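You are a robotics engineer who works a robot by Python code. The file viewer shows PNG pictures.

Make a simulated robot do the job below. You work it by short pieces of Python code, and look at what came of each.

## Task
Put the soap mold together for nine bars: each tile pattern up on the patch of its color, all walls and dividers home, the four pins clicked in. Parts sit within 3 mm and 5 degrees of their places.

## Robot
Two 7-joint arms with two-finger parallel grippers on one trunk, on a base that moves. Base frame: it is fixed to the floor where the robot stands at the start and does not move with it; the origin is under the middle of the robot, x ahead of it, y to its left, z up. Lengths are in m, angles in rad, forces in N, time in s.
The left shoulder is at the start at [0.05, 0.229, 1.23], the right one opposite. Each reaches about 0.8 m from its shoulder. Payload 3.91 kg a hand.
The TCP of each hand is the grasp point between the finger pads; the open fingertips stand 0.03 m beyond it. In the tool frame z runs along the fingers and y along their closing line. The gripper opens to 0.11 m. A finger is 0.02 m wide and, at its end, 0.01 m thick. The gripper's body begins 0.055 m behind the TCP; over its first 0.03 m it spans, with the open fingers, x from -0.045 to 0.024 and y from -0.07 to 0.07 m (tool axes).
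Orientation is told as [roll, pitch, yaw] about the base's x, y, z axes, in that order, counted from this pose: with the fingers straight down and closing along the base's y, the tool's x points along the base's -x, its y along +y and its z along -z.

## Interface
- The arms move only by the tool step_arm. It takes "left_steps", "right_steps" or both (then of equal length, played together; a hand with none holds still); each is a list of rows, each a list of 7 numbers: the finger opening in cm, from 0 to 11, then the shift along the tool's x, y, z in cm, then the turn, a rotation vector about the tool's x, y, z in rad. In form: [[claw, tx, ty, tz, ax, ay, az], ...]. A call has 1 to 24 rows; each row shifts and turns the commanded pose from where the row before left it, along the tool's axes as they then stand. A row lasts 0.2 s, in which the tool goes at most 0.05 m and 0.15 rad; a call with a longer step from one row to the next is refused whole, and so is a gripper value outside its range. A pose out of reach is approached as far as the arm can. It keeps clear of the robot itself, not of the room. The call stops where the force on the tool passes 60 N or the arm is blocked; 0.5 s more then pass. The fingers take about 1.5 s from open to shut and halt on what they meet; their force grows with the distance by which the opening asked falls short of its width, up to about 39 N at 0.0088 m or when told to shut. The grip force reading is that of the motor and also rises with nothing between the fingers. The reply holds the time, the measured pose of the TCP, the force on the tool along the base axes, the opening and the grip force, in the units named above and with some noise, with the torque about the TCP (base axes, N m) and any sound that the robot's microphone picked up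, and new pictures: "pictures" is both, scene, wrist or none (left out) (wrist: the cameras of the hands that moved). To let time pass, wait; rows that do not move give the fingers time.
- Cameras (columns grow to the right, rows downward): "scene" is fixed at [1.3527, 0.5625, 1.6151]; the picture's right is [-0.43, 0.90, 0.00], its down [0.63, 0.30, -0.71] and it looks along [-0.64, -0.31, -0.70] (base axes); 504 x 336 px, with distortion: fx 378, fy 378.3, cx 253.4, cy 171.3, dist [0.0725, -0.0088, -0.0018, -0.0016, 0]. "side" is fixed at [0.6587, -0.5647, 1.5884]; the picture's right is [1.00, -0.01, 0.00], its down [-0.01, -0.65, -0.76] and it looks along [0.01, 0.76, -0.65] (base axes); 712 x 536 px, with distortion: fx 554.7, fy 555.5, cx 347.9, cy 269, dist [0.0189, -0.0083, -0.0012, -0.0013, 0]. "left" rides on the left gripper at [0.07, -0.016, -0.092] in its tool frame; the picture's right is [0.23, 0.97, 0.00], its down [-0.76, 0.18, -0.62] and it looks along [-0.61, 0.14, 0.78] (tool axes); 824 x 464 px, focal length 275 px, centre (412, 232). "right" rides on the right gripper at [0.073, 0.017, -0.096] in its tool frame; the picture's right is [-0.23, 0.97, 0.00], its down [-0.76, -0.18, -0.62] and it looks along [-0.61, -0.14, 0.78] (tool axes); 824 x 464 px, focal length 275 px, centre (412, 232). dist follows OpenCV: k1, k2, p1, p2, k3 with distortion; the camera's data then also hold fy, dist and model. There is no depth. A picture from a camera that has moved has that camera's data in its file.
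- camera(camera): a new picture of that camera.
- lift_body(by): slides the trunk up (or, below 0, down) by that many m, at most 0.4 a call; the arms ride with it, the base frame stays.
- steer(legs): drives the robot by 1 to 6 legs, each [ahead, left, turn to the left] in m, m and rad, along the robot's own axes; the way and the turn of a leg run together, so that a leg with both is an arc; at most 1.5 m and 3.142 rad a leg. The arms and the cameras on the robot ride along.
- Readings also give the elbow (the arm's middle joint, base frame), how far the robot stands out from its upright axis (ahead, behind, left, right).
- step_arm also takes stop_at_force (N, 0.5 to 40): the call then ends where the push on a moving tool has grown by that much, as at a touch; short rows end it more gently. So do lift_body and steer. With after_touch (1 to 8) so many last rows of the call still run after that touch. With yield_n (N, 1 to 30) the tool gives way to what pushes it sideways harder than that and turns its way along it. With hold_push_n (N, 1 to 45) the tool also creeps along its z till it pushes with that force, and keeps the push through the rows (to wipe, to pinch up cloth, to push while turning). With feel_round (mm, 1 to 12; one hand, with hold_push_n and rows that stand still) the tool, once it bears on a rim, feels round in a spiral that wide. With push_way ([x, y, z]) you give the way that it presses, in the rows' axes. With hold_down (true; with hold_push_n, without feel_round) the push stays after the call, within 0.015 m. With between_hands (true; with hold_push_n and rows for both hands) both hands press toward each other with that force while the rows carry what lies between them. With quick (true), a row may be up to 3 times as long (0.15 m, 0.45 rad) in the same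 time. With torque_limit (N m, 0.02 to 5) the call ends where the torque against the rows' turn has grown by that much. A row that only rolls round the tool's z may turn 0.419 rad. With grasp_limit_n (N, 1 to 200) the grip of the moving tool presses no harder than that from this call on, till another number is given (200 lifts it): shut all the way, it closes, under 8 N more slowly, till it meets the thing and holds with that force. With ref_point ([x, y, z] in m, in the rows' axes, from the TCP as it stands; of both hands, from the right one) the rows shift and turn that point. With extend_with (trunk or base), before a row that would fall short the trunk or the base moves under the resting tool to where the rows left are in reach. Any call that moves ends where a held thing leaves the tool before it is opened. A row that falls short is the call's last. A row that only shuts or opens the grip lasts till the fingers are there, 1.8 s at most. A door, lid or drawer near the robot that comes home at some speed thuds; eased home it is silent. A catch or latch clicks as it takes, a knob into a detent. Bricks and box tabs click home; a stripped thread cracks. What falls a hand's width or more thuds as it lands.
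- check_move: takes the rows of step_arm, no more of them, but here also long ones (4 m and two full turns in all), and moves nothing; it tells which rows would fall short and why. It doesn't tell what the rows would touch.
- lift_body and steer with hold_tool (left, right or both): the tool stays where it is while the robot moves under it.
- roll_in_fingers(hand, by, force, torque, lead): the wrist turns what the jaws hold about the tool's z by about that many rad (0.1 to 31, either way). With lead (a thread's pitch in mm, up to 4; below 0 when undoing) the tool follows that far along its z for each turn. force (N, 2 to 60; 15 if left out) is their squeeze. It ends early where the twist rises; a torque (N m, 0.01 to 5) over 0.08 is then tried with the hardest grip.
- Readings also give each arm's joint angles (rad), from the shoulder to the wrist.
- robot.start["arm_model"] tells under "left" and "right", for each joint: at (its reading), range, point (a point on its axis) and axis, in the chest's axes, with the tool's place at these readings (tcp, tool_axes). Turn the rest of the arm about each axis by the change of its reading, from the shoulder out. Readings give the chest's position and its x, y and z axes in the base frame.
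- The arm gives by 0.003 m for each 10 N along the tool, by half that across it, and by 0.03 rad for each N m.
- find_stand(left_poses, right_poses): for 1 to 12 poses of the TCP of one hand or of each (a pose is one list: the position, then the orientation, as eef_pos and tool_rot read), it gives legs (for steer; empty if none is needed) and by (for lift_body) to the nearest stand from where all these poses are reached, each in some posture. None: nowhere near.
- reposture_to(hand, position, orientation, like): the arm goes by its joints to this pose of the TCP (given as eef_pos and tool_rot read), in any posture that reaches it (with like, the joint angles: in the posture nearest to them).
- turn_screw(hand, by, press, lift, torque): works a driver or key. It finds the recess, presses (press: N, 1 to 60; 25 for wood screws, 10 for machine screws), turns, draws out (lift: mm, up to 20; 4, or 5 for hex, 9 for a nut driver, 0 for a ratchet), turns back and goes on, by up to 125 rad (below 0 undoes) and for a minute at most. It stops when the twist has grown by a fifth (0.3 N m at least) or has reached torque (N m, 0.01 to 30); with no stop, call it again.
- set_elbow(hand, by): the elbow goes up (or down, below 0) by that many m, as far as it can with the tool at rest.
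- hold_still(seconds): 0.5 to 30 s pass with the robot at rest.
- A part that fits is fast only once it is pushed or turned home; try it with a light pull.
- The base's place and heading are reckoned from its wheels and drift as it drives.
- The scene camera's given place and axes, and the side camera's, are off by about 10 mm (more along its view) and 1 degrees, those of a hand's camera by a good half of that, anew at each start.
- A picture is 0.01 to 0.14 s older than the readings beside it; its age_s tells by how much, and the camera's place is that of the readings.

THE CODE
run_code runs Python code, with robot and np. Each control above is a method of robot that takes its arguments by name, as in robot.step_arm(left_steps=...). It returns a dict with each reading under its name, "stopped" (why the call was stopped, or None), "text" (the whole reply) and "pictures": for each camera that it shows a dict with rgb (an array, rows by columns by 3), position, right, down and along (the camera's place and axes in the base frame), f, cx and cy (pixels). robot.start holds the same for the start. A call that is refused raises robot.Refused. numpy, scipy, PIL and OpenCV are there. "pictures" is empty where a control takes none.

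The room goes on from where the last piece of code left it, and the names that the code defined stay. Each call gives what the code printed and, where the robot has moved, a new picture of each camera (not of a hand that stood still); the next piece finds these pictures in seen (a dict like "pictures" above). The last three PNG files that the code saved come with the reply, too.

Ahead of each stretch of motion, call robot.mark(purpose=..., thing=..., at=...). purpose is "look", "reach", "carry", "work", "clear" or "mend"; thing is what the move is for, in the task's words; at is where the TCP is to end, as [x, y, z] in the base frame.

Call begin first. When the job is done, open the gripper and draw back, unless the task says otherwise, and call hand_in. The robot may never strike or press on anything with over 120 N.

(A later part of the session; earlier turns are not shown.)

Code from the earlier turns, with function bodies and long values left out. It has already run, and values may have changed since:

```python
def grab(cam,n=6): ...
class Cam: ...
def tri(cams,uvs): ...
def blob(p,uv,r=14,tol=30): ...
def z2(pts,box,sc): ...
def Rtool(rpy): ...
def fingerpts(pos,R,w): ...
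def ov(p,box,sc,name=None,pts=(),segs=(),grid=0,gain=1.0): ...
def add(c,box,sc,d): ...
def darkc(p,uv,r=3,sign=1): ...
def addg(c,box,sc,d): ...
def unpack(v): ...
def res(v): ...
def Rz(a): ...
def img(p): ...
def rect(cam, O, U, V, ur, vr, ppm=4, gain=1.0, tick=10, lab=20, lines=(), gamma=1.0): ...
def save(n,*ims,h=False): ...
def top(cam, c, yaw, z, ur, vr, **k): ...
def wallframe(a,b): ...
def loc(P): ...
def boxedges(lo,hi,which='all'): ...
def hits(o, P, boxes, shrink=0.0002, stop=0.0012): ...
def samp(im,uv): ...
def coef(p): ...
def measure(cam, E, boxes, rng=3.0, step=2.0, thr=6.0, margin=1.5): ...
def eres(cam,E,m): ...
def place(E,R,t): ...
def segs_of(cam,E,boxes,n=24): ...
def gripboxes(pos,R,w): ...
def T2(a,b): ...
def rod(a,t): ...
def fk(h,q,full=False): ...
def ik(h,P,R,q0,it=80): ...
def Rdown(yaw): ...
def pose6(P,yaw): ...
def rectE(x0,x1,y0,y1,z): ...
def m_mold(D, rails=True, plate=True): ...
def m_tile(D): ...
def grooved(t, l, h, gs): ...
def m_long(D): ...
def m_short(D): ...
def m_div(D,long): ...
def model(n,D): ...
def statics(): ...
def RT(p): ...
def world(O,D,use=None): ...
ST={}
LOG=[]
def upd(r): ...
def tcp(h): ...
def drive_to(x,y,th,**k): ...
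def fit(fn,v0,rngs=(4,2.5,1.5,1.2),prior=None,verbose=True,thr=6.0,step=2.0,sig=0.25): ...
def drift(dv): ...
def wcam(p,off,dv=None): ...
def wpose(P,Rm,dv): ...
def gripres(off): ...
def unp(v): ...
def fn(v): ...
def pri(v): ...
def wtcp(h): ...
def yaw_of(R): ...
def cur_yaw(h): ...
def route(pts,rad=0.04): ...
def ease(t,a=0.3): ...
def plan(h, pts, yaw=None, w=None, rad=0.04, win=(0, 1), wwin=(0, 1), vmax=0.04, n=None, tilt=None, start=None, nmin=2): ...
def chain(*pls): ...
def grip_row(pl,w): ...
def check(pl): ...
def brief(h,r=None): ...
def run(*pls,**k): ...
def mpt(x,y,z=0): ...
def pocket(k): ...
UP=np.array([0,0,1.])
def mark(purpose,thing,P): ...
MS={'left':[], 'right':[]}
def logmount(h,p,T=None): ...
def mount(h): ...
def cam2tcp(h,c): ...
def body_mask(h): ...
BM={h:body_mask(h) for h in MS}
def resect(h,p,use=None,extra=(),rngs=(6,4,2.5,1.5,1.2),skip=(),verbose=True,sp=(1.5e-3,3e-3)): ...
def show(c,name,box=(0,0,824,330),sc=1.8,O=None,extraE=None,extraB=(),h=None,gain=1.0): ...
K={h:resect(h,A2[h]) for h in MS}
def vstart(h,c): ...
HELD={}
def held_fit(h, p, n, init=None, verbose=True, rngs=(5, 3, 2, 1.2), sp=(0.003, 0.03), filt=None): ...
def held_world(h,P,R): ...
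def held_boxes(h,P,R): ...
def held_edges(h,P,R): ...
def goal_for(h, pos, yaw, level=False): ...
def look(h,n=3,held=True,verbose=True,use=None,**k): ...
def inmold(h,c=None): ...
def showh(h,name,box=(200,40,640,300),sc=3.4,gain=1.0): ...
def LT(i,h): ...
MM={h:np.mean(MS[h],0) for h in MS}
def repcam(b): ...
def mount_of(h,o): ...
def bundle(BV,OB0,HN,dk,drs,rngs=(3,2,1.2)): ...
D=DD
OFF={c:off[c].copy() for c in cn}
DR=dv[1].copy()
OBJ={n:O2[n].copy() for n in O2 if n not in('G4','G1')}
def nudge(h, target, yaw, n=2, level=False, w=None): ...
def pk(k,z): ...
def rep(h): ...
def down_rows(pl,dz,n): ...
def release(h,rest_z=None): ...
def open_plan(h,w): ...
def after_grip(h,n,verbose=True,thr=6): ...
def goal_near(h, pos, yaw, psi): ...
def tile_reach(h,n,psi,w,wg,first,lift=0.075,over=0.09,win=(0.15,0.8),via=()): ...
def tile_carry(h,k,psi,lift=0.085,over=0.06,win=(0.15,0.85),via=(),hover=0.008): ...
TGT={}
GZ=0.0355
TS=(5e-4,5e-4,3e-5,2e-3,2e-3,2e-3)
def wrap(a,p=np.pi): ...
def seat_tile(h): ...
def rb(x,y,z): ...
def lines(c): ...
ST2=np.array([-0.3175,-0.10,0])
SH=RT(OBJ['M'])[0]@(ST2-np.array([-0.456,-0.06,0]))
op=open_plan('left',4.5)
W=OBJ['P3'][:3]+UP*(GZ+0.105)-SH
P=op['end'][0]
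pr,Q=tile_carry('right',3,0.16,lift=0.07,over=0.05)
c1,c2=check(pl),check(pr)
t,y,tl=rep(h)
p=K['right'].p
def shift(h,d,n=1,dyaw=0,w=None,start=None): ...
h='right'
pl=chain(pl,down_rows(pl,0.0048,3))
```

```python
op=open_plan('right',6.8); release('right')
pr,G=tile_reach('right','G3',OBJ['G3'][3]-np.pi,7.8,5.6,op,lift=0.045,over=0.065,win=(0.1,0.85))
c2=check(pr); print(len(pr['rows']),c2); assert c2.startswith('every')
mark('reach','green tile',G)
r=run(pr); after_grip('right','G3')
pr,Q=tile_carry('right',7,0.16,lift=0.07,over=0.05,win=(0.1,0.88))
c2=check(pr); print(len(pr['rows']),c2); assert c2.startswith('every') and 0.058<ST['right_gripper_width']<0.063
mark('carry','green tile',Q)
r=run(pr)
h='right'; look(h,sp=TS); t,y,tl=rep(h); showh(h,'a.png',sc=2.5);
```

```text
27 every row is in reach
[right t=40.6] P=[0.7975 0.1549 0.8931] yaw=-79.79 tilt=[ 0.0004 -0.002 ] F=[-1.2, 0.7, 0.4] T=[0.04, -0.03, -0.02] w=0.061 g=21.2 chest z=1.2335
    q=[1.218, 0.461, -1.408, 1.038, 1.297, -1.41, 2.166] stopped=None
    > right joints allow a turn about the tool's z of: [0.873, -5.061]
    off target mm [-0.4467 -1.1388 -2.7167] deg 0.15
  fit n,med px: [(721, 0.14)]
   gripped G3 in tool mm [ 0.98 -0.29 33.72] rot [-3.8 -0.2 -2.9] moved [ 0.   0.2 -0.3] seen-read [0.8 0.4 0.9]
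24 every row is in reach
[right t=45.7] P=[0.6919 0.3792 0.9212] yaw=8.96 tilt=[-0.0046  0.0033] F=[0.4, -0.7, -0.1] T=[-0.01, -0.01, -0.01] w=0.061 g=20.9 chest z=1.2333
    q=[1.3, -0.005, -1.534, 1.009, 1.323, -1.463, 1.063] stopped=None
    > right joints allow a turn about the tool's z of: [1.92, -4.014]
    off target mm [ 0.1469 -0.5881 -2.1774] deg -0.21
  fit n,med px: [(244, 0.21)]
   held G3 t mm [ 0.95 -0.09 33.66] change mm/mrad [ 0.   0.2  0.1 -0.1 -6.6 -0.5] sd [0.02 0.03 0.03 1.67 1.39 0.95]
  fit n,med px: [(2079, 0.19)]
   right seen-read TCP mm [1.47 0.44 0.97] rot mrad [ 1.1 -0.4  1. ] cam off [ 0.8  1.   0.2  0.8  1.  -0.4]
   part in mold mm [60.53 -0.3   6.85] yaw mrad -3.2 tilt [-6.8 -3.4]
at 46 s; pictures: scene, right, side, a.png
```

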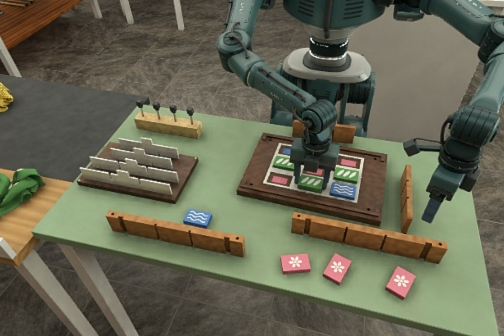

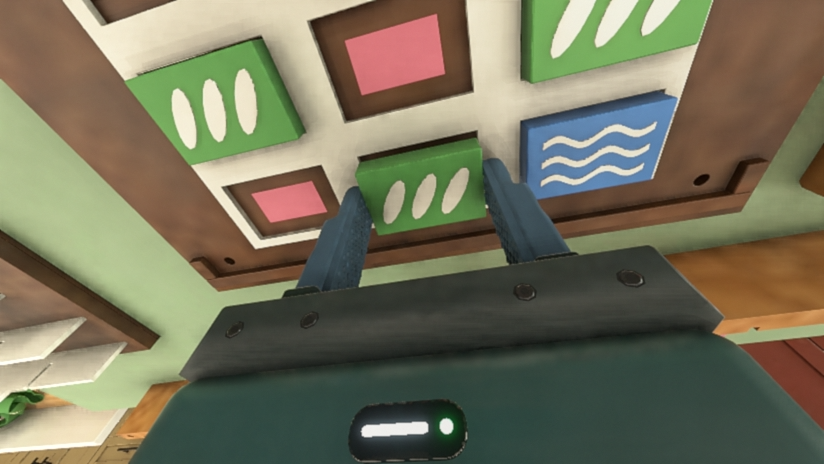

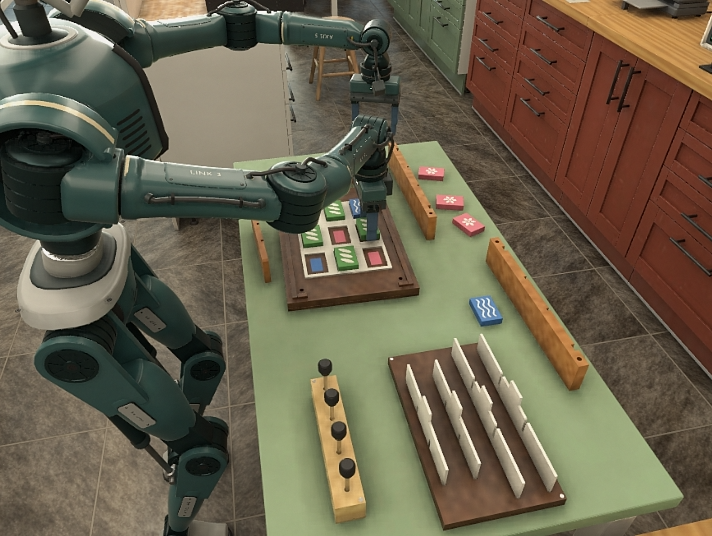

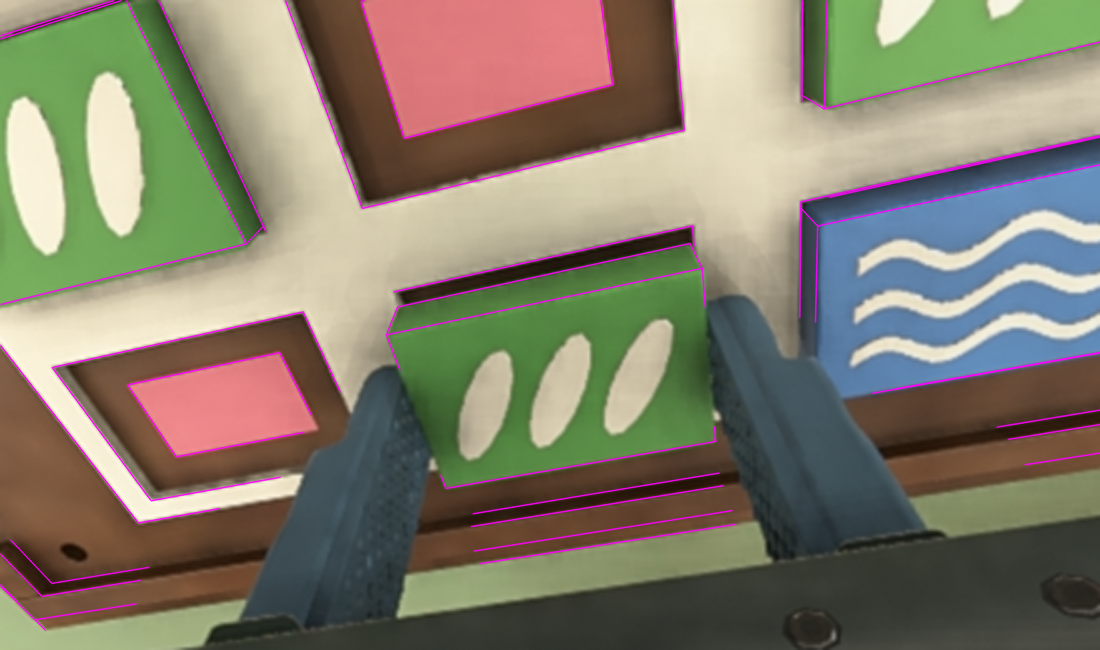

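```python
def seat_tile(h,tries=3,bias=(0,0)):
    k,a=TGT[h]
    for i in range(tries):
        t,y,tl=inmold(h); a=y-wrap(y); z=min(t[2],0.0062) if t[2]>0.005 else t[2]+0.0002
        tg=np.array(pk(k,z)); tg[:2]+=bias
        if i: tg[:2]+=0.3*(tg[:2]-t[:2])
        pl=nudge(h,tg,a+0.5*wrap(y)*(abs(wrap(y))<0.006),n=1); pl=chain(pl,down_rows(pl,z+0.0015,3))
        r=run(pl,stop_at_force=3)
        look(h,sp=(1e-5,1e-4),verbose=False); t,y,tl=rep(h)
        if t[2]<0.0022: return True
    return False
ok=seat_tile('right',tries=1,bias=(-0.0003,0)); print(ok)
```

```text
[right t=46.9] P=[0.6909 0.3804 0.9156] yaw=9.02 tilt=[-0.0016  0.0038] F=[-0.2, -0.3, 1.9] T=[0.1, -0.04, 0.01] w=0.061 g=21.0 chest z=1.2334
    q=[1.288, -0.005, -1.538, 1.009, 1.314, -1.452, 1.065] stopped=None
    > right joints allow a turn about the tool's z of: [1.92, -4.014]
    off target mm [-0.6568  0.745   1.7876] deg -0.25
   part in mold mm [58.44  0.77  0.96] yaw mrad -3.0 tilt [-4.3 -3.9]
True
at 47 s; pictures: scene, right, side
```

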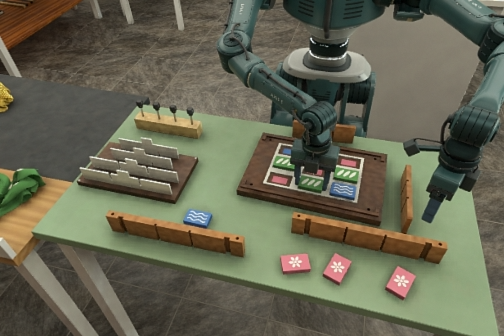

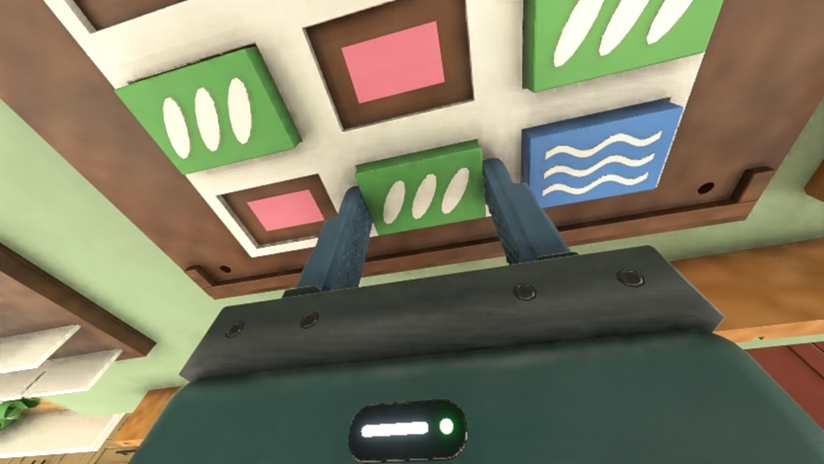

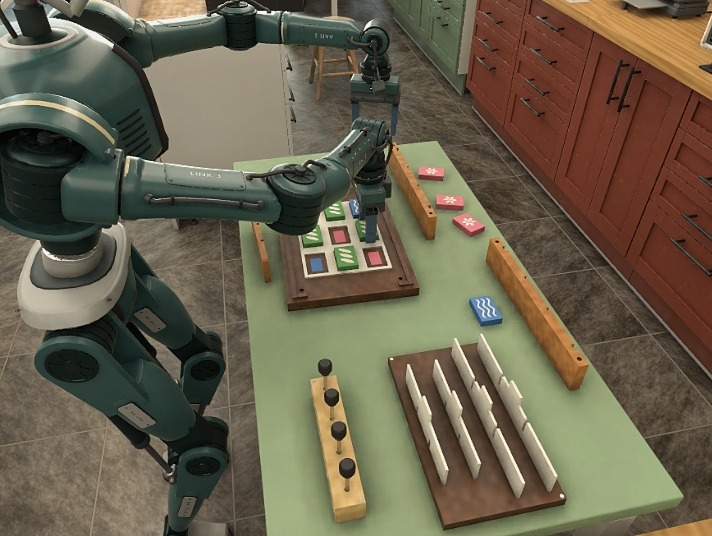

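```python
op=open_plan('right',6.8); release('right')
W=OBJ['B1'][:3]+UP*(GZ+0.085)-SH; P=op['end'][0]
pr=chain(op,plan('right',[P+UP*0.06,W],yaw=OBJ['B1'][3],w=7.8,start=op['end'],win=(0.25,1),wwin=(0.25,0.9)))
c2=check(pr); print(len(pr['rows']),c2); assert c2.startswith('every')
mark('reach','blue tile',OBJ['B1'][:3]+UP*GZ)
r=run(pr)
x0,y0,t0=ST['robot x, y, heading']
r=drive_to(x0+SH[0],y0+SH[1],t0); print(r['text'])
def redrift(hs=('left','right'),rngs=(9,6,4,2.5,1.5,1.2)):
    global DR
    ps={h:grab(h,3) for h in hs}; E,B=world(OBJ,D); rc={}
    for h in hs:
        logmount(h,ps[h]); MM[h]=np.mean(MS[h],0); ps[h]['mask']=BM[h]; rc[h]=repcam(dict(h=h,p=ps[h],T=tcp(h))).moved(OFF[h])
    def f(v):
        R,t=drift(v[:3]); out=[]
        for i,h in enumerate(hs):
            c=Cam(ps[h],R@rc[h].R,R@rc[h].t+t).moved(v[3+6*i:9+6*i]); T=cam2tcp(h,c)
            out.append((c,E,B+gripboxes(*T,ST[h+'_gripper_width'])+(held_boxes(h,*T) if h in HELD else [])))
        return out
    v=fit(f,np.r_[DR,np.zeros(6*len(hs))],rngs=rngs,prior=lambda v:np.r_[(v[:3]-DR)/[0.01,0.01,0.004],v[3:]/np.tile([3e-4]*3+[5e-4]*3,len(hs))],step=3,sig=0.5)
    print('drift',DR,'->',v[:3],(v[3:]*1e3).round(1)); DR=v[:3].copy()
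    for h,(c,_,_) in zip(hs,f(v)): K[h]=c
redrift(); show(K['left'],'a.png',h='left',sc=1.5); show(K['right'],'b.png',h='right',sc=1.5);
```

```text
11 every row is in reach
[right t=50.1] P=[0.7567 0.1769 0.9786] yaw=10.68 tilt=[ 0.0004 -0.002 ] F=[-0.3, 0.2, 1.2] T=[0.0, -0.01, 0.02] w=0.0772 g=0.1 chest z=1.2331
    q=[1.372, 0.559, -1.456, 1.363, 1.405, -1.543, 0.806] stopped=None
    > right joints allow a turn about the tool's z of: [2.269, -3.665]
    off target mm [-1.2963  0.3964 -2.2167] deg -0.08
leg [ 0.1367 -0.0457] 0.0
t: 51.3
left_eef_pos: [0.8616, 0.6399, 1.0004]
left_tool_rot: [0.0, -0.005, 1.375]
left_wrist_force: [1.3, 0.2, -0.1]
left_torque: [-0.02, 0.08, -0.03]
left_gripper_width: 0.0776
left_grasp_force: 0.0
left_joint angles: [1.48, 0.63, -1.534, 0.991, -1.627, 1.513, -1.602]
left_elbow: [0.5625, 0.6682, 1.2104]
right_eef_pos: [0.9028, 0.1543, 0.9761]
right_tool_rot: [0.001, 0.002, 0.187]
right_wrist_force: [0.9, 0.8, -0.3]
right_torque: [-0.02, 0.06, 0.01]
right_gripper_width: 0.0772
right_grasp_force: 0.0
right_joint angles: [1.374, 0.557, -1.457, 1.361, 1.405, -1.543, 0.808]
right_elbow: [0.7192, -0.0873, 1.1804]
trunk travel left (down, up): [-0.452, 0.051]
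robot x, y, heading: [0.3302, 0.2201, 0.203]
stands out: [0.662, 0.295, 0.453, 0.443]
chest position: [0.3356, 0.2185, 1.233]
chest axes: [[0.9801, 0.1983, -0.0027], [-0.1983, 0.9801, 0.0008], [0.0028, -0.0003, 1.0]]
  fit n,med px: [(921, 0.15), (905, 0.21)]
drift [ 0.0003  0.0035 -0.0006] -> [ 0.0022  0.0038 -0.0012] [-0.2  0.   0.2 -0.4  0.   0.4 -0.2  0.3 -0.7 -0.1  0.2 -0.5]
at 51 s; pictures: scene, right, left, side, a.png, b.png
```

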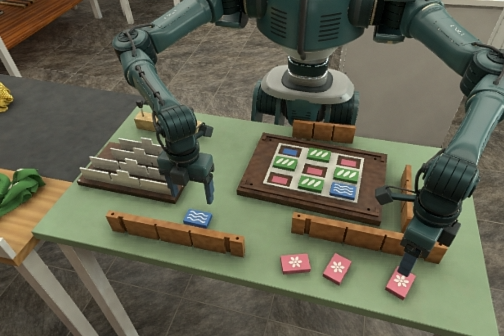

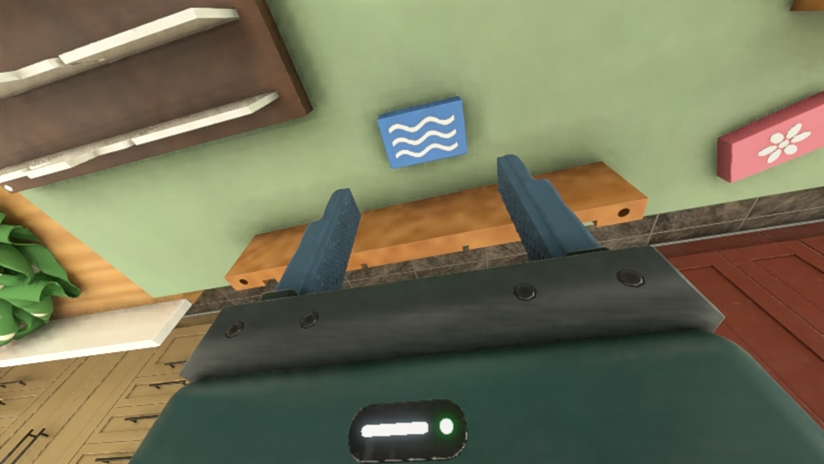

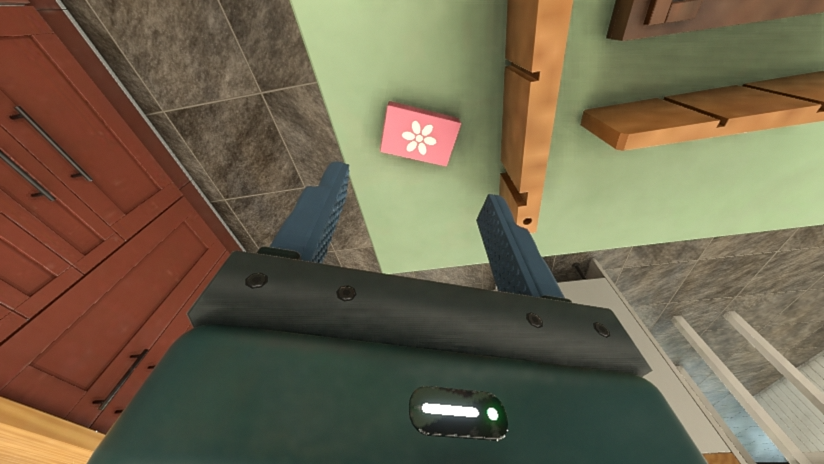

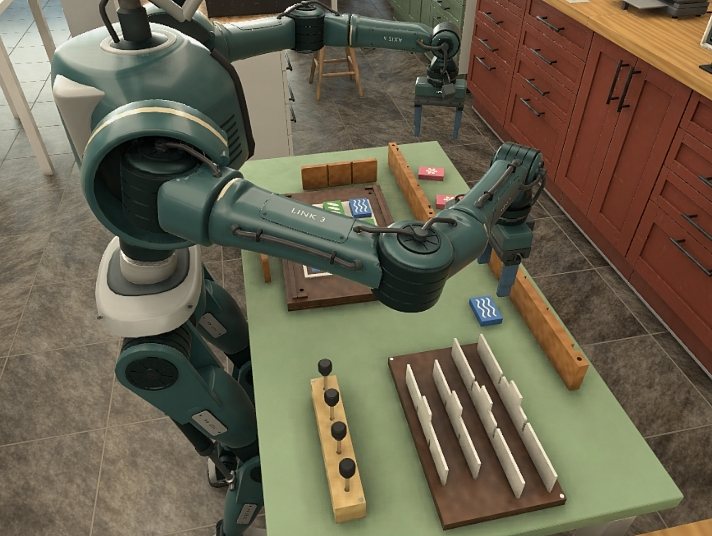

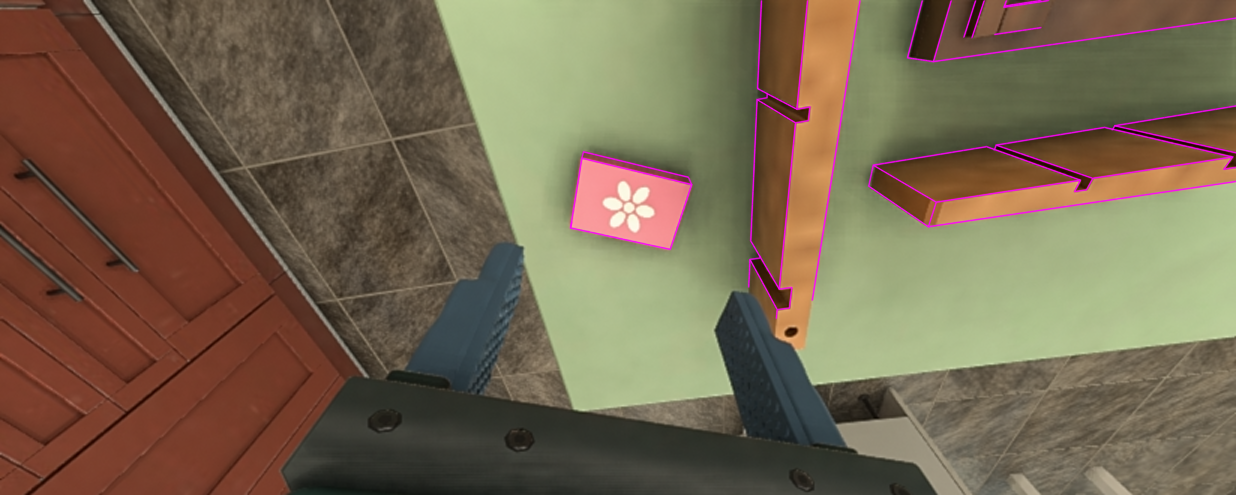

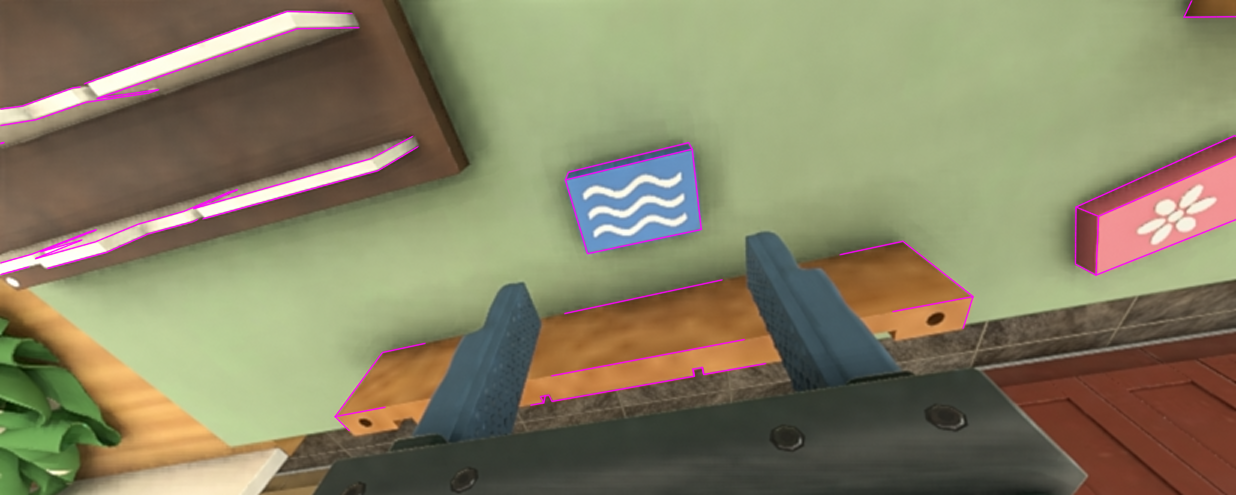

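```python
for h in MS: print(h,np.array(MS[h])[-1],np.median(MS[h],0),len(MS[h])); MS[h].pop(); MM[h]=np.mean(MS[h],0)
for h in MS:
    p=grab(h,3); print(p['position'],p['spread'],K[h].p['position'])
    K[h]=resect(h,p)
G=OBJ['P3'][:3]+UP*GZ
pl=plan('left',[G+UP*0.04,G],yaw=OBJ['P3'][3],start=vstart('left',K['left']),win=(0,0.6))
for psi in(OBJ['M'][3],OBJ['M'][3]+np.pi):
    Q=pocket(2)+UP*GZ
    p3=plan('left',[G+UP*0.10,Q+UP*0.08,Q],yaw=psi,start=pl['end'],win=(0.15,0.85),vmax=0.045); print(len(p3['rows']),check(chain(pl,p3)))
GR=OBJ['B1'][:3]+UP*GZ
pr=plan('right',[GR+UP*0.04,GR],yaw=OBJ['B1'][3],start=vstart('right',K['right']),win=(0,0.6))
Q=pocket(0)+UP*GZ
p3=plan('right',[GR+UP*0.07,Q+UP*0.06,Q],yaw=OBJ['M'][3],start=pr['end'],win=(0.15,0.85),vmax=0.045); print(len(p3['rows']),check(chain(pr,p3)))
```

```text
left [ 0.0707 -0.017  -0.0914 -0.5683 -0.4497  1.2877] [ 0.0694 -0.0174 -0.0914 -0.5675 -0.4505  1.2874] 11
right [ 0.0734  0.0158 -0.0973 -0.4793 -0.6018  1.7235] [ 0.0718  0.0159 -0.0957 -0.4788 -0.6028  1.7238] 14
[0.8644 0.5668 1.0914] [0. 0. 0.] [0.8644 0.5668 1.0914]
  fit n,med px: [(921, 0.15)]
   left seen-read TCP mm [-0.13 -0.57 -0.11] rot mrad [ 1.6  1.6 -0.4] cam off [-0.6  0.2  0.5 -1.1 -0.   0.4]
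[0.828  0.1561 1.0736] [0. 0. 0.] [0.828  0.1561 1.0736]
  fit n,med px: [(888, 0.19)]
   right seen-read TCP mm [-1.04 -0.42  1.68] rot mrad [0.  0.7 0.9] cam off [ 0.2  0.5  0.3  0.3 -0.5 -0.7]
22 every row is in reach
34 every row is in reach
14 every row is in reach
at 51 s; pictures: scene, side
```

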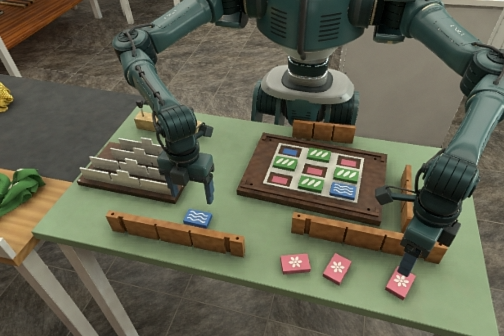

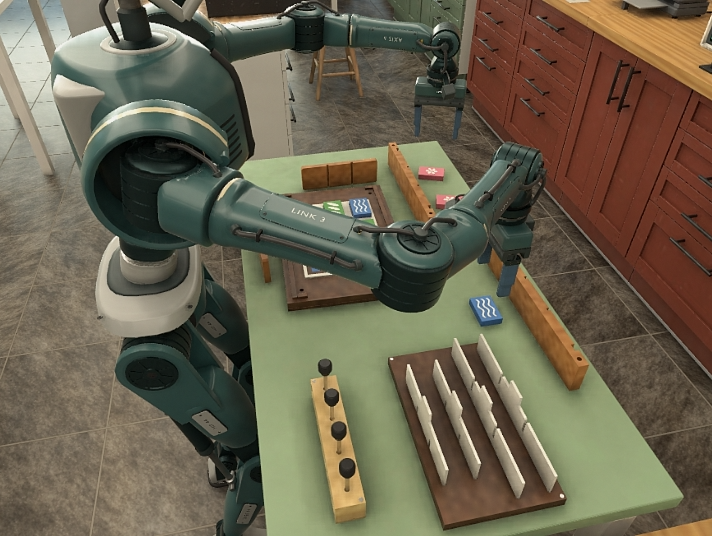

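```python
mark('reach','pink and blue tiles',GR)
pl=chain(pl,grip_row(pl,5.6)); pr=plan('right',[GR+UP*0.04,GR],yaw=OBJ['B1'][3],start=vstart('right',K['right']),win=(0,0.6),n=len(pl['rows'])-1); pr=chain(pr,grip_row(pr,5.6))
r=run(pl,pr); after_grip('left','P3'); after_grip('right','B1')
assert 0.058<ST['right_gripper_width']<0.063
pr,Q=tile_carry('right',0,0.16,lift=0.07,over=0.055)
mark('carry','blue tile',Q)
r=run(pr)
h='right'; look(h,sp=TS); t,y,tl=rep(h); showh(h,'a.png',sc=2.5);
```

```text
[left t=53.4] P=[0.859  0.6462 0.8986] yaw=79.17 tilt=[-0.0027 -0.0036] F=[0.2, 0.0, 0.0] T=[0.01, -0.02, 0.01] w=0.0611 g=21.4 chest z=1.2314
    q=[1.307, 0.569, -1.555, 0.86, -1.656, 1.326, -1.66] stopped=None
    > left joints allow a turn about the tool's z of: [1.222, -4.712]
    > right joints allow a turn about the tool's z of: [2.269, -3.665]
    off target mm [-1.4225  0.6609  2.7833] deg 0.18
[right t=53.4] P=[0.8997 0.1606 0.8958] yaw=10.76 tilt=[ 0.0004 -0.002 ] F=[0.8, 0.5, 0.8] T=[-0.03, -0.01, -0.03] w=0.0609 g=21.9 chest z=1.2314
    q=[1.234, 0.515, -1.489, 1.271, 1.314, -1.403, 0.777] stopped=None
    > left joints allow a turn about the tool's z of: [1.222, -4.712]
    > right joints allow a turn about the tool's z of: [2.269, -3.665]
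    off target mm [-1.4256  1.9332 -0.0167] deg 0.0
  fit n,med px: [(810, 0.17)]
   gripped P3 in tool mm [ 0.48  0.13 38.06] rot [ 1.7 -1.3  0.1] moved [-1.1 -0.3  1.3] seen-read [ 0.5 -0.4 -0.2]
  fit n,med px: [(530, 0.26)]
   gripped B1 in tool mm [-1.71 -0.22 36.79] rot [ 0.7  0.2 -2.8] moved [-0.2  0.2 -2.5] seen-read [-0.5 -1.8  1.3]
[right t=56.7] P=[0.5848 0.2782 0.9251] yaw=9.27 tilt=[ 0.0026 -0.0036] F=[0.4, -0.3, -0.7] T=[0.02, 0.0, -0.01] w=0.0609 g=21.9 chest z=1.2334
    q=[1.148, 0.251, -1.656, 2.122, 1.121, -1.625, 1.913] stopped=None
    > right joints allow a turn about the tool's z of: [1.222, -5.061]
    off target mm [-0.814   0.3656 -1.3511] deg 0.11
  fit n,med px: [(219, 0.23)]
   held B1 t mm [-1.78 -0.41 36.8 ] change mm/mrad [ 0.1 -0.2 -0.   0.4 -4.1 -1.5] sd [0.03 0.03 0.03 1.62 1.3  1.06]
  fit n,med px: [(2165, 0.24)]
   right seen-read TCP mm [-0.75 -0.12 -0.18] rot mrad [-0.8 -1.1  0.1] cam off [ 0.8 -0.6 -0.2 -1.3  0.2  0.7]
   part in mold mm [-60.29 -83.73   6.47] yaw mrad 0.5 tilt [ 2.2 -8.9]
at 57 s; pictures: scene, right, left, side, a.png
```

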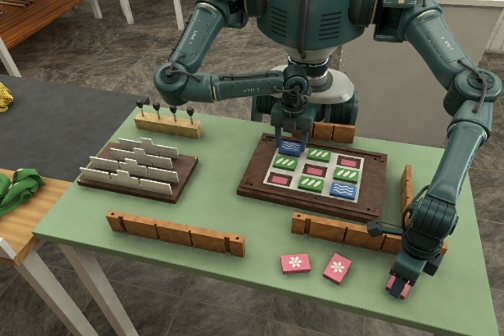

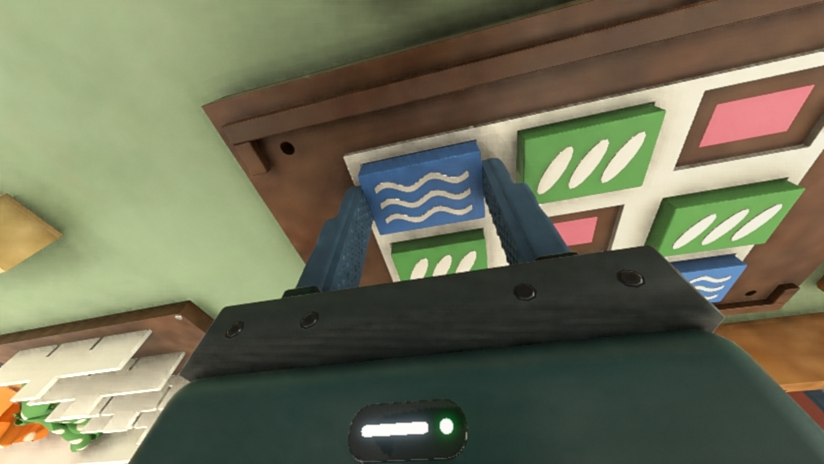

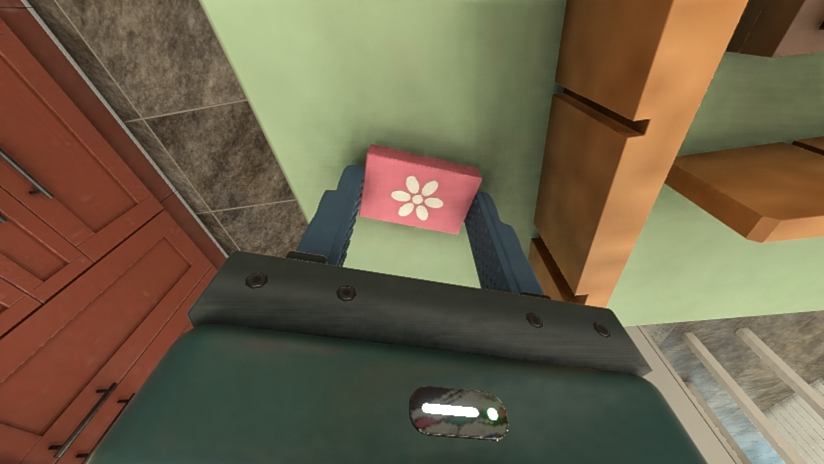

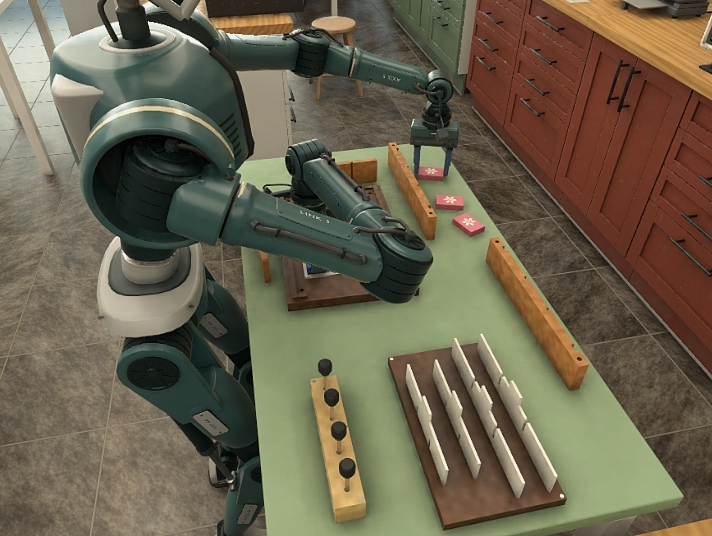

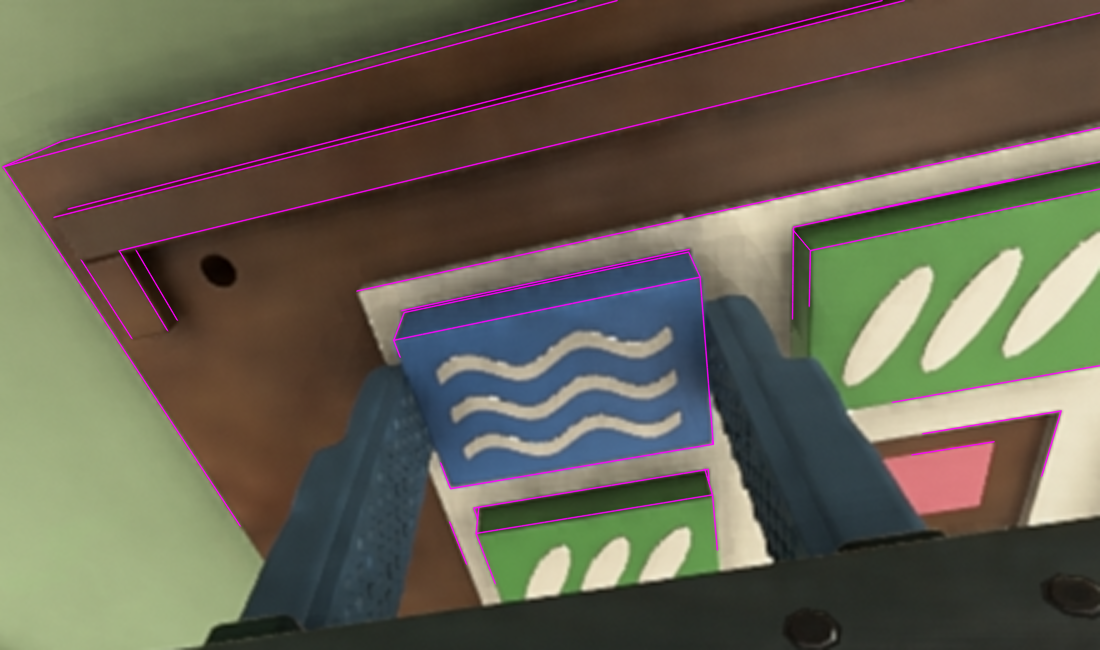

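```python
ok=seat_tile('right',tries=2,bias=(-0.0003,-0.0001)); print(ok)
G=OBJ['WA'][:3]+UP*0.062
for psi in(OBJ['WA'][3]+np.pi/2,OBJ['WA'][3]-np.pi/2):
    s=vstart('right',K['right'])
    a=plan('right',[s[0]+UP*0.07,G+UP*0.07,G],yaw=psi,start=s,win=(0.1,0.85),vmax=0.045)
    Q=mpt(-0.096,0,0.062)
    b=plan('right',[G+UP*0.085,Q+UP*0.065,Q],yaw=psi-(OBJ['WA'][3]-OBJ['M'][3]),start=a['end'],vmax=0.045)
    print(np.degrees(psi),len(a['rows']),check(chain(a,b)))
```

```text
[right t=58.0] P=[0.5868 0.2777 0.922 ] yaw=9.27 tilt=[ 0.0026 -0.0036] F=[0.2, 0.6, -0.3] T=[0.02, -0.02, -0.01] w=0.0609 g=21.6 chest z=1.2333
    q=[1.159, 0.257, -1.672, 2.117, 1.121, -1.607, 1.909] stopped=stopped in row 4 (right hand): the force on the tool changed by as much as was asked; the commanded pose now lies on the row's line, as far along as the tool got
    > right joints allow a turn about the tool's z of: [1.396, -5.061]
    > stopped in row 4 (right hand): the force on the tool changed by as much as was asked; the commanded pose now lies on the row's line, as far along as the tool got
    off target mm [ 1.7462 -0.      5.0498] deg 0.12
   part in mold mm [-58.03 -84.77   3.32] yaw mrad -0.3 tilt [ 2.1 -9.3]
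[right t=59.5] P=[0.585  0.2784 0.9182] yaw=9.27 tilt=[ 0.0006 -0.0039] F=[1.4, 0.3, 0.3] T=[-0.04, 0.02, 0.01] w=0.0609 g=21.2 chest z=1.2333
    q=[1.152, 0.251, -1.677, 2.112, 1.112, -1.606, 1.911] stopped=stopped in row 4 (right hand): the force on the tool changed by as much as was asked; the commanded pose now lies on the row's line, as far along as the tool got
    > right joints allow a turn about the tool's z of: [1.396, -5.061]
    > stopped in row 4 (right hand): the force on the tool changed by as much as was asked; the commanded pose now lies on the row's line, as far along as the tool got
    off target mm [0.3448 0.4763 1.2361] deg 0.11
   part in mold mm [-59.48 -83.87   0.22] yaw mrad 0.3 tilt [ 1.5 -9.2]
True
102.1201449123365 26 every row is in reach
-77.8798550876635 25 right hand would fall short: row 20, 21, 22 (row 20: the arm would meet the robot's body; short by 0.048 m and 0.0 rad; another posture of the arm reaches the last pose; with extend_with the robot looks for a place from which the rows are in reach)
at 59 s; pictures: scene, right, side
```

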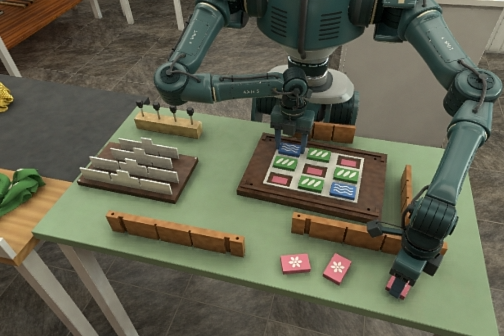

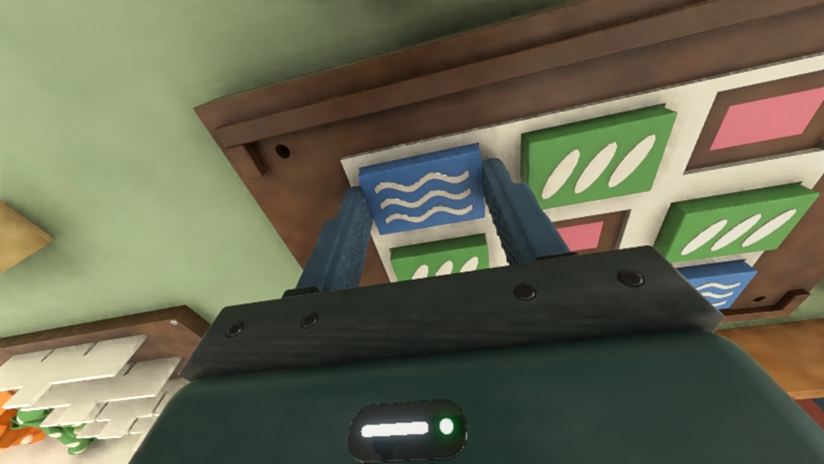

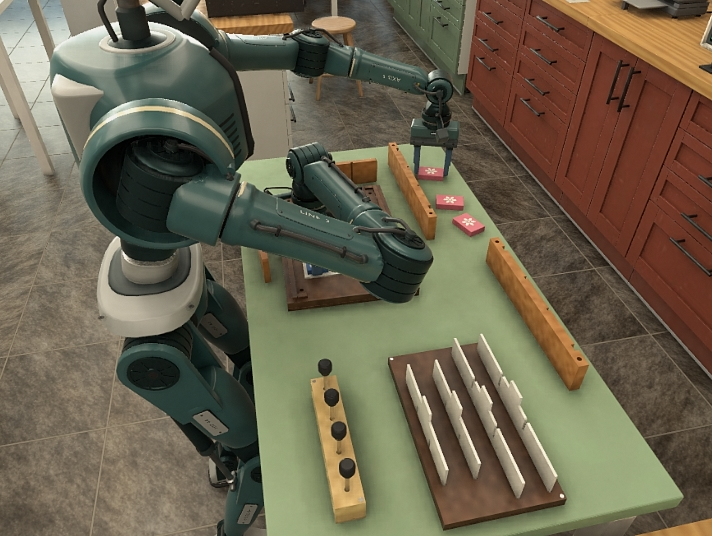

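```python
op=open_plan('right',6.8); release('right')
WGZ=0.055
G=OBJ['WA'][:3]+UP*WGZ; P=op['end'][0]
pr=chain(op,plan('right',[P+UP*0.07,G+UP*0.075],yaw=OBJ['WA'][3]+np.pi/2,w=4.0,start=op['end'],win=(0.08,1.0),wwin=(0.2,0.8),vmax=0.045))
pl,Q=tile_carry('left',2,0.16,lift=0.105,over=0.08,win=(0.13,0.88),hover=0.013)
c1,c2=check(pl),check(pr); print(len(pl['rows']),len(pr['rows']),c1,c2)
assert c1.startswith('every') and c2.startswith('every')
mark('carry','pink tile',Q)
r=run(pl,pr)
h='left'; look(h,sp=TS); t,y,tl=rep(h); showh(h,'a.png',sc=2.5);
```

```text
20 19 every row is in reach every row is in reach
[left t=63.7] P=[0.5622 0.4439 0.9312] yaw=9.10 tilt=[-0.0018 -0.0013] F=[-0.1, -0.8, -0.5] T=[-0.06, 0.03, -0.02] w=0.0613 g=21.0 chest z=1.234
    q=[1.253, 0.942, -1.745, 2.431, -2.023, 1.438, -1.644] stopped=None
    > left joints allow a turn about the tool's z of: [1.396, -4.887]
    > right joints allow a turn about the tool's z of: [4.014, -1.92]
    off target mm [ 0.6854  0.0437 -1.5135] deg 0.1
[right t=63.7] P=[0.9753 0.1466 0.991 ] yaw=102.26 tilt=[-0.0016  0.0027] F=[-0.9, -0.8, -0.3] T=[-0.02, 0.0, -0.03] w=0.04 g=0.1 chest z=1.234
    q=[1.44, 0.396, -1.491, 0.908, 1.461, -1.522, -1.077] stopped=None
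    > left joints allow a turn about the tool's z of: [1.396, -4.887]
    > right joints allow a turn about the tool's z of: [4.014, -1.92]
    off target mm [ 0.2995 -0.0928  0.6833] deg 0.14
  fit n,med px: [(225, 0.16)]
   held P3 t mm [ 0.71  0.44 38.08] change mm/mrad [-0.2  0.3 -0.   0.8 -0.5 -1.7] sd [0.03 0.03 0.03 1.64 1.25 0.95]
  fit n,med px: [(2225, 0.23)]
   left seen-read TCP mm [-0.61  0.04  0.1 ] rot mrad [ 1.4  0.6 -1.6] cam off [-0.9  1.  -0.9 -0.3 -2.1  2.5]
   part in mold mm [-59.15  84.42  11.57] yaw mrad -1.6 tilt [ 2.  -2.4]
at 64 s; pictures: scene, right, left, side, a.png
```

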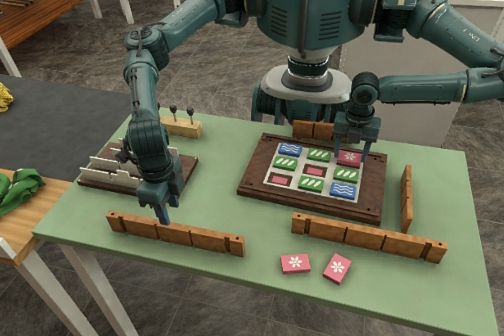

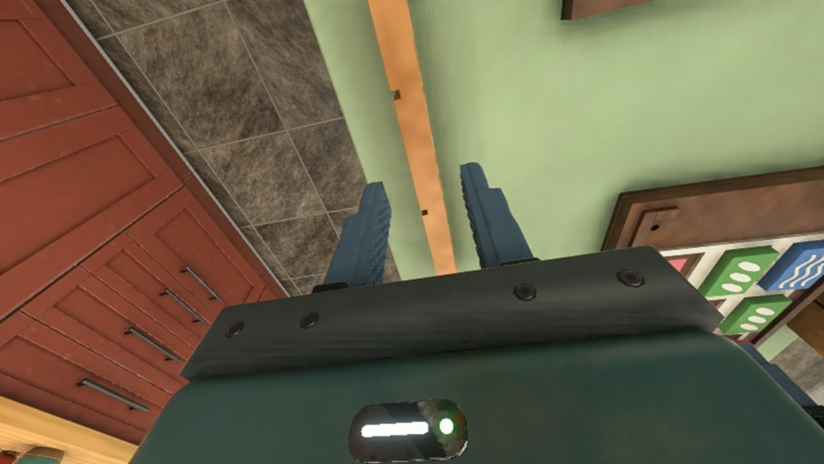

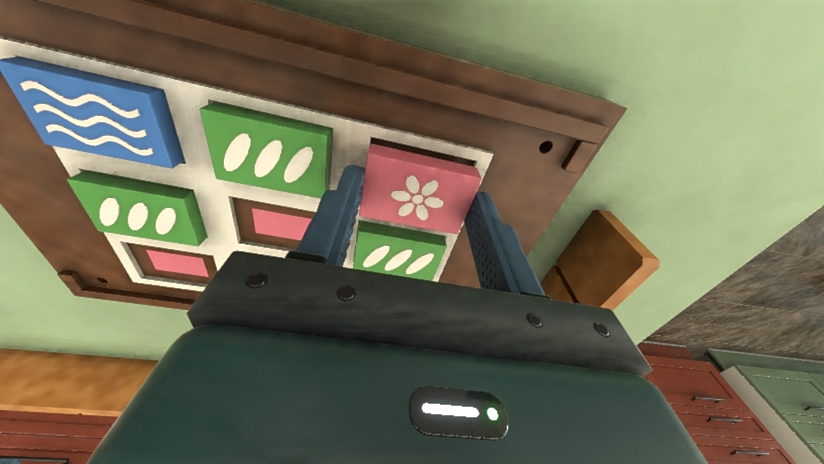

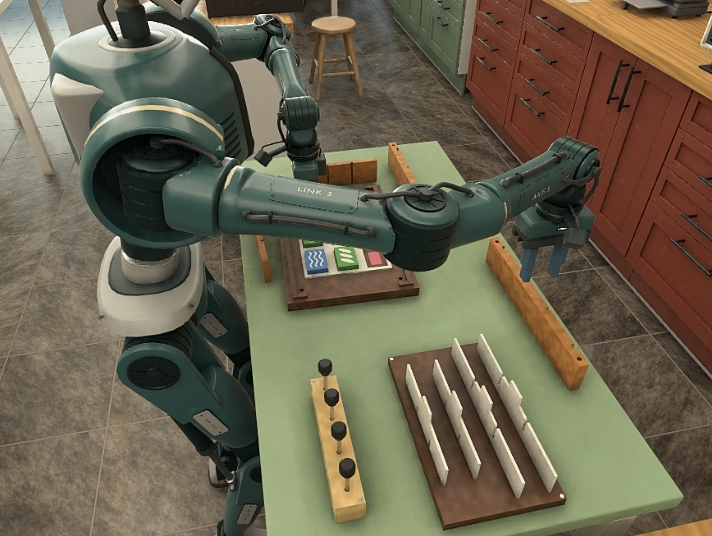

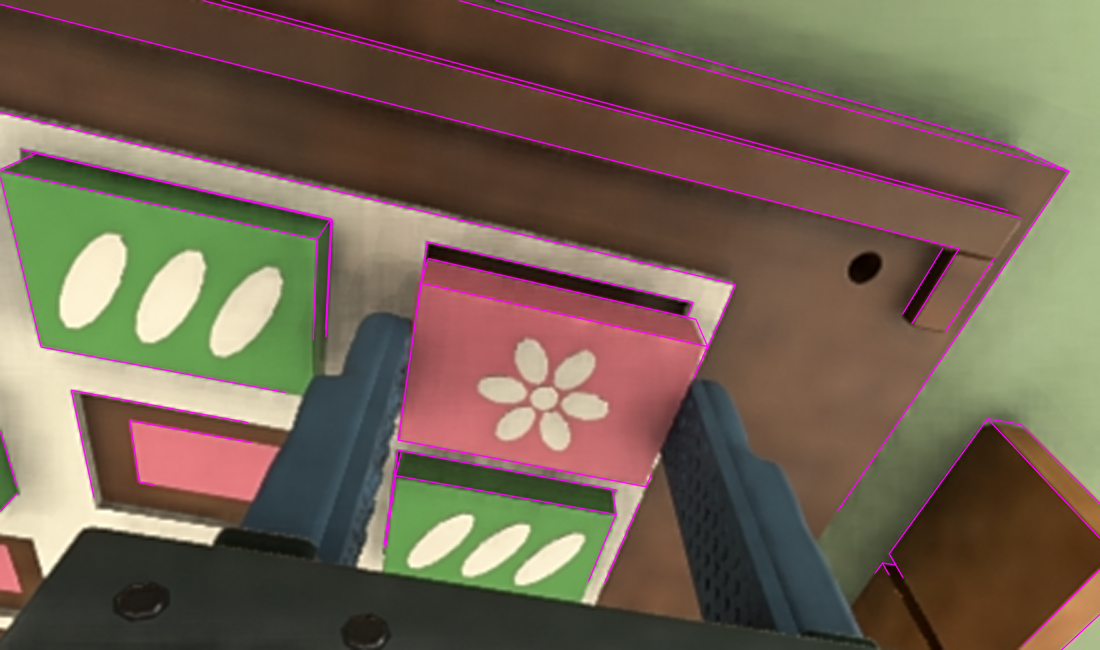

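```python
def approach(h,z=0.0062,gain=0.5):
    k,a=TGT[h]; t,y,tl=inmold(h); a=y-wrap(y); tg=np.array(pk(k,z)); tg[:2]=t[:2]+gain*(tg[:2]-t[:2])
    run(nudge(h,tg,a+(1-gain)*wrap(y),n=2)); look(h,sp=(1e-5,1e-4),verbose=False); return rep(h)
approach('left'); ok=seat_tile('left',tries=2,bias=(-0.0002,0.0002)); print(ok)
```

```text
[left t=64.4] P=[0.561  0.4448 0.9269] yaw=9.10 tilt=[-0.0018 -0.0013] F=[0.4, 0.9, -0.1] T=[0.04, -0.01, 0.03] w=0.0613 g=21.1 chest z=1.234
    q=[1.243, 0.939, -1.754, 2.423, -2.04, 1.431, -1.646] stopped=None
    > left joints allow a turn about the tool's z of: [1.396, -5.061]
    off target mm [-0.6759  1.0263  0.9661] deg 0.05
   part in mold mm [-59.1   84.36   6.53] yaw mrad -2.2 tilt [ 2.1 -3.7]
[left t=65.9] P=[0.5606 0.4436 0.9217] yaw=9.10 tilt=[-0.0018 -0.0013] F=[-0.3, 0.5, 1.1] T=[-0.03, 0.02, 0.0] w=0.0613 g=20.7 chest z=1.234
    q=[1.23, 0.934, -1.761, 2.414, -2.056, 1.422, -1.646] stopped=stopped in row 4 (left hand): the force on the tool changed by as much as was asked; the commanded pose now lies on the row's line, as far along as the tool got
    > left joints allow a turn about the tool's z of: [1.396, -5.061]
    > stopped in row 4 (left hand): the force on the tool changed by as much as was asked; the commanded pose now lies on the row's line, as far along as the tool got
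    off target mm [-0.8919 -0.1649  3.4647] deg -0.01
   part in mold mm [-59.45  83.54   1.24] yaw mrad -1.8 tilt [ 1.7 -2.9]
True
at 66 s; pictures: scene, left, side
```

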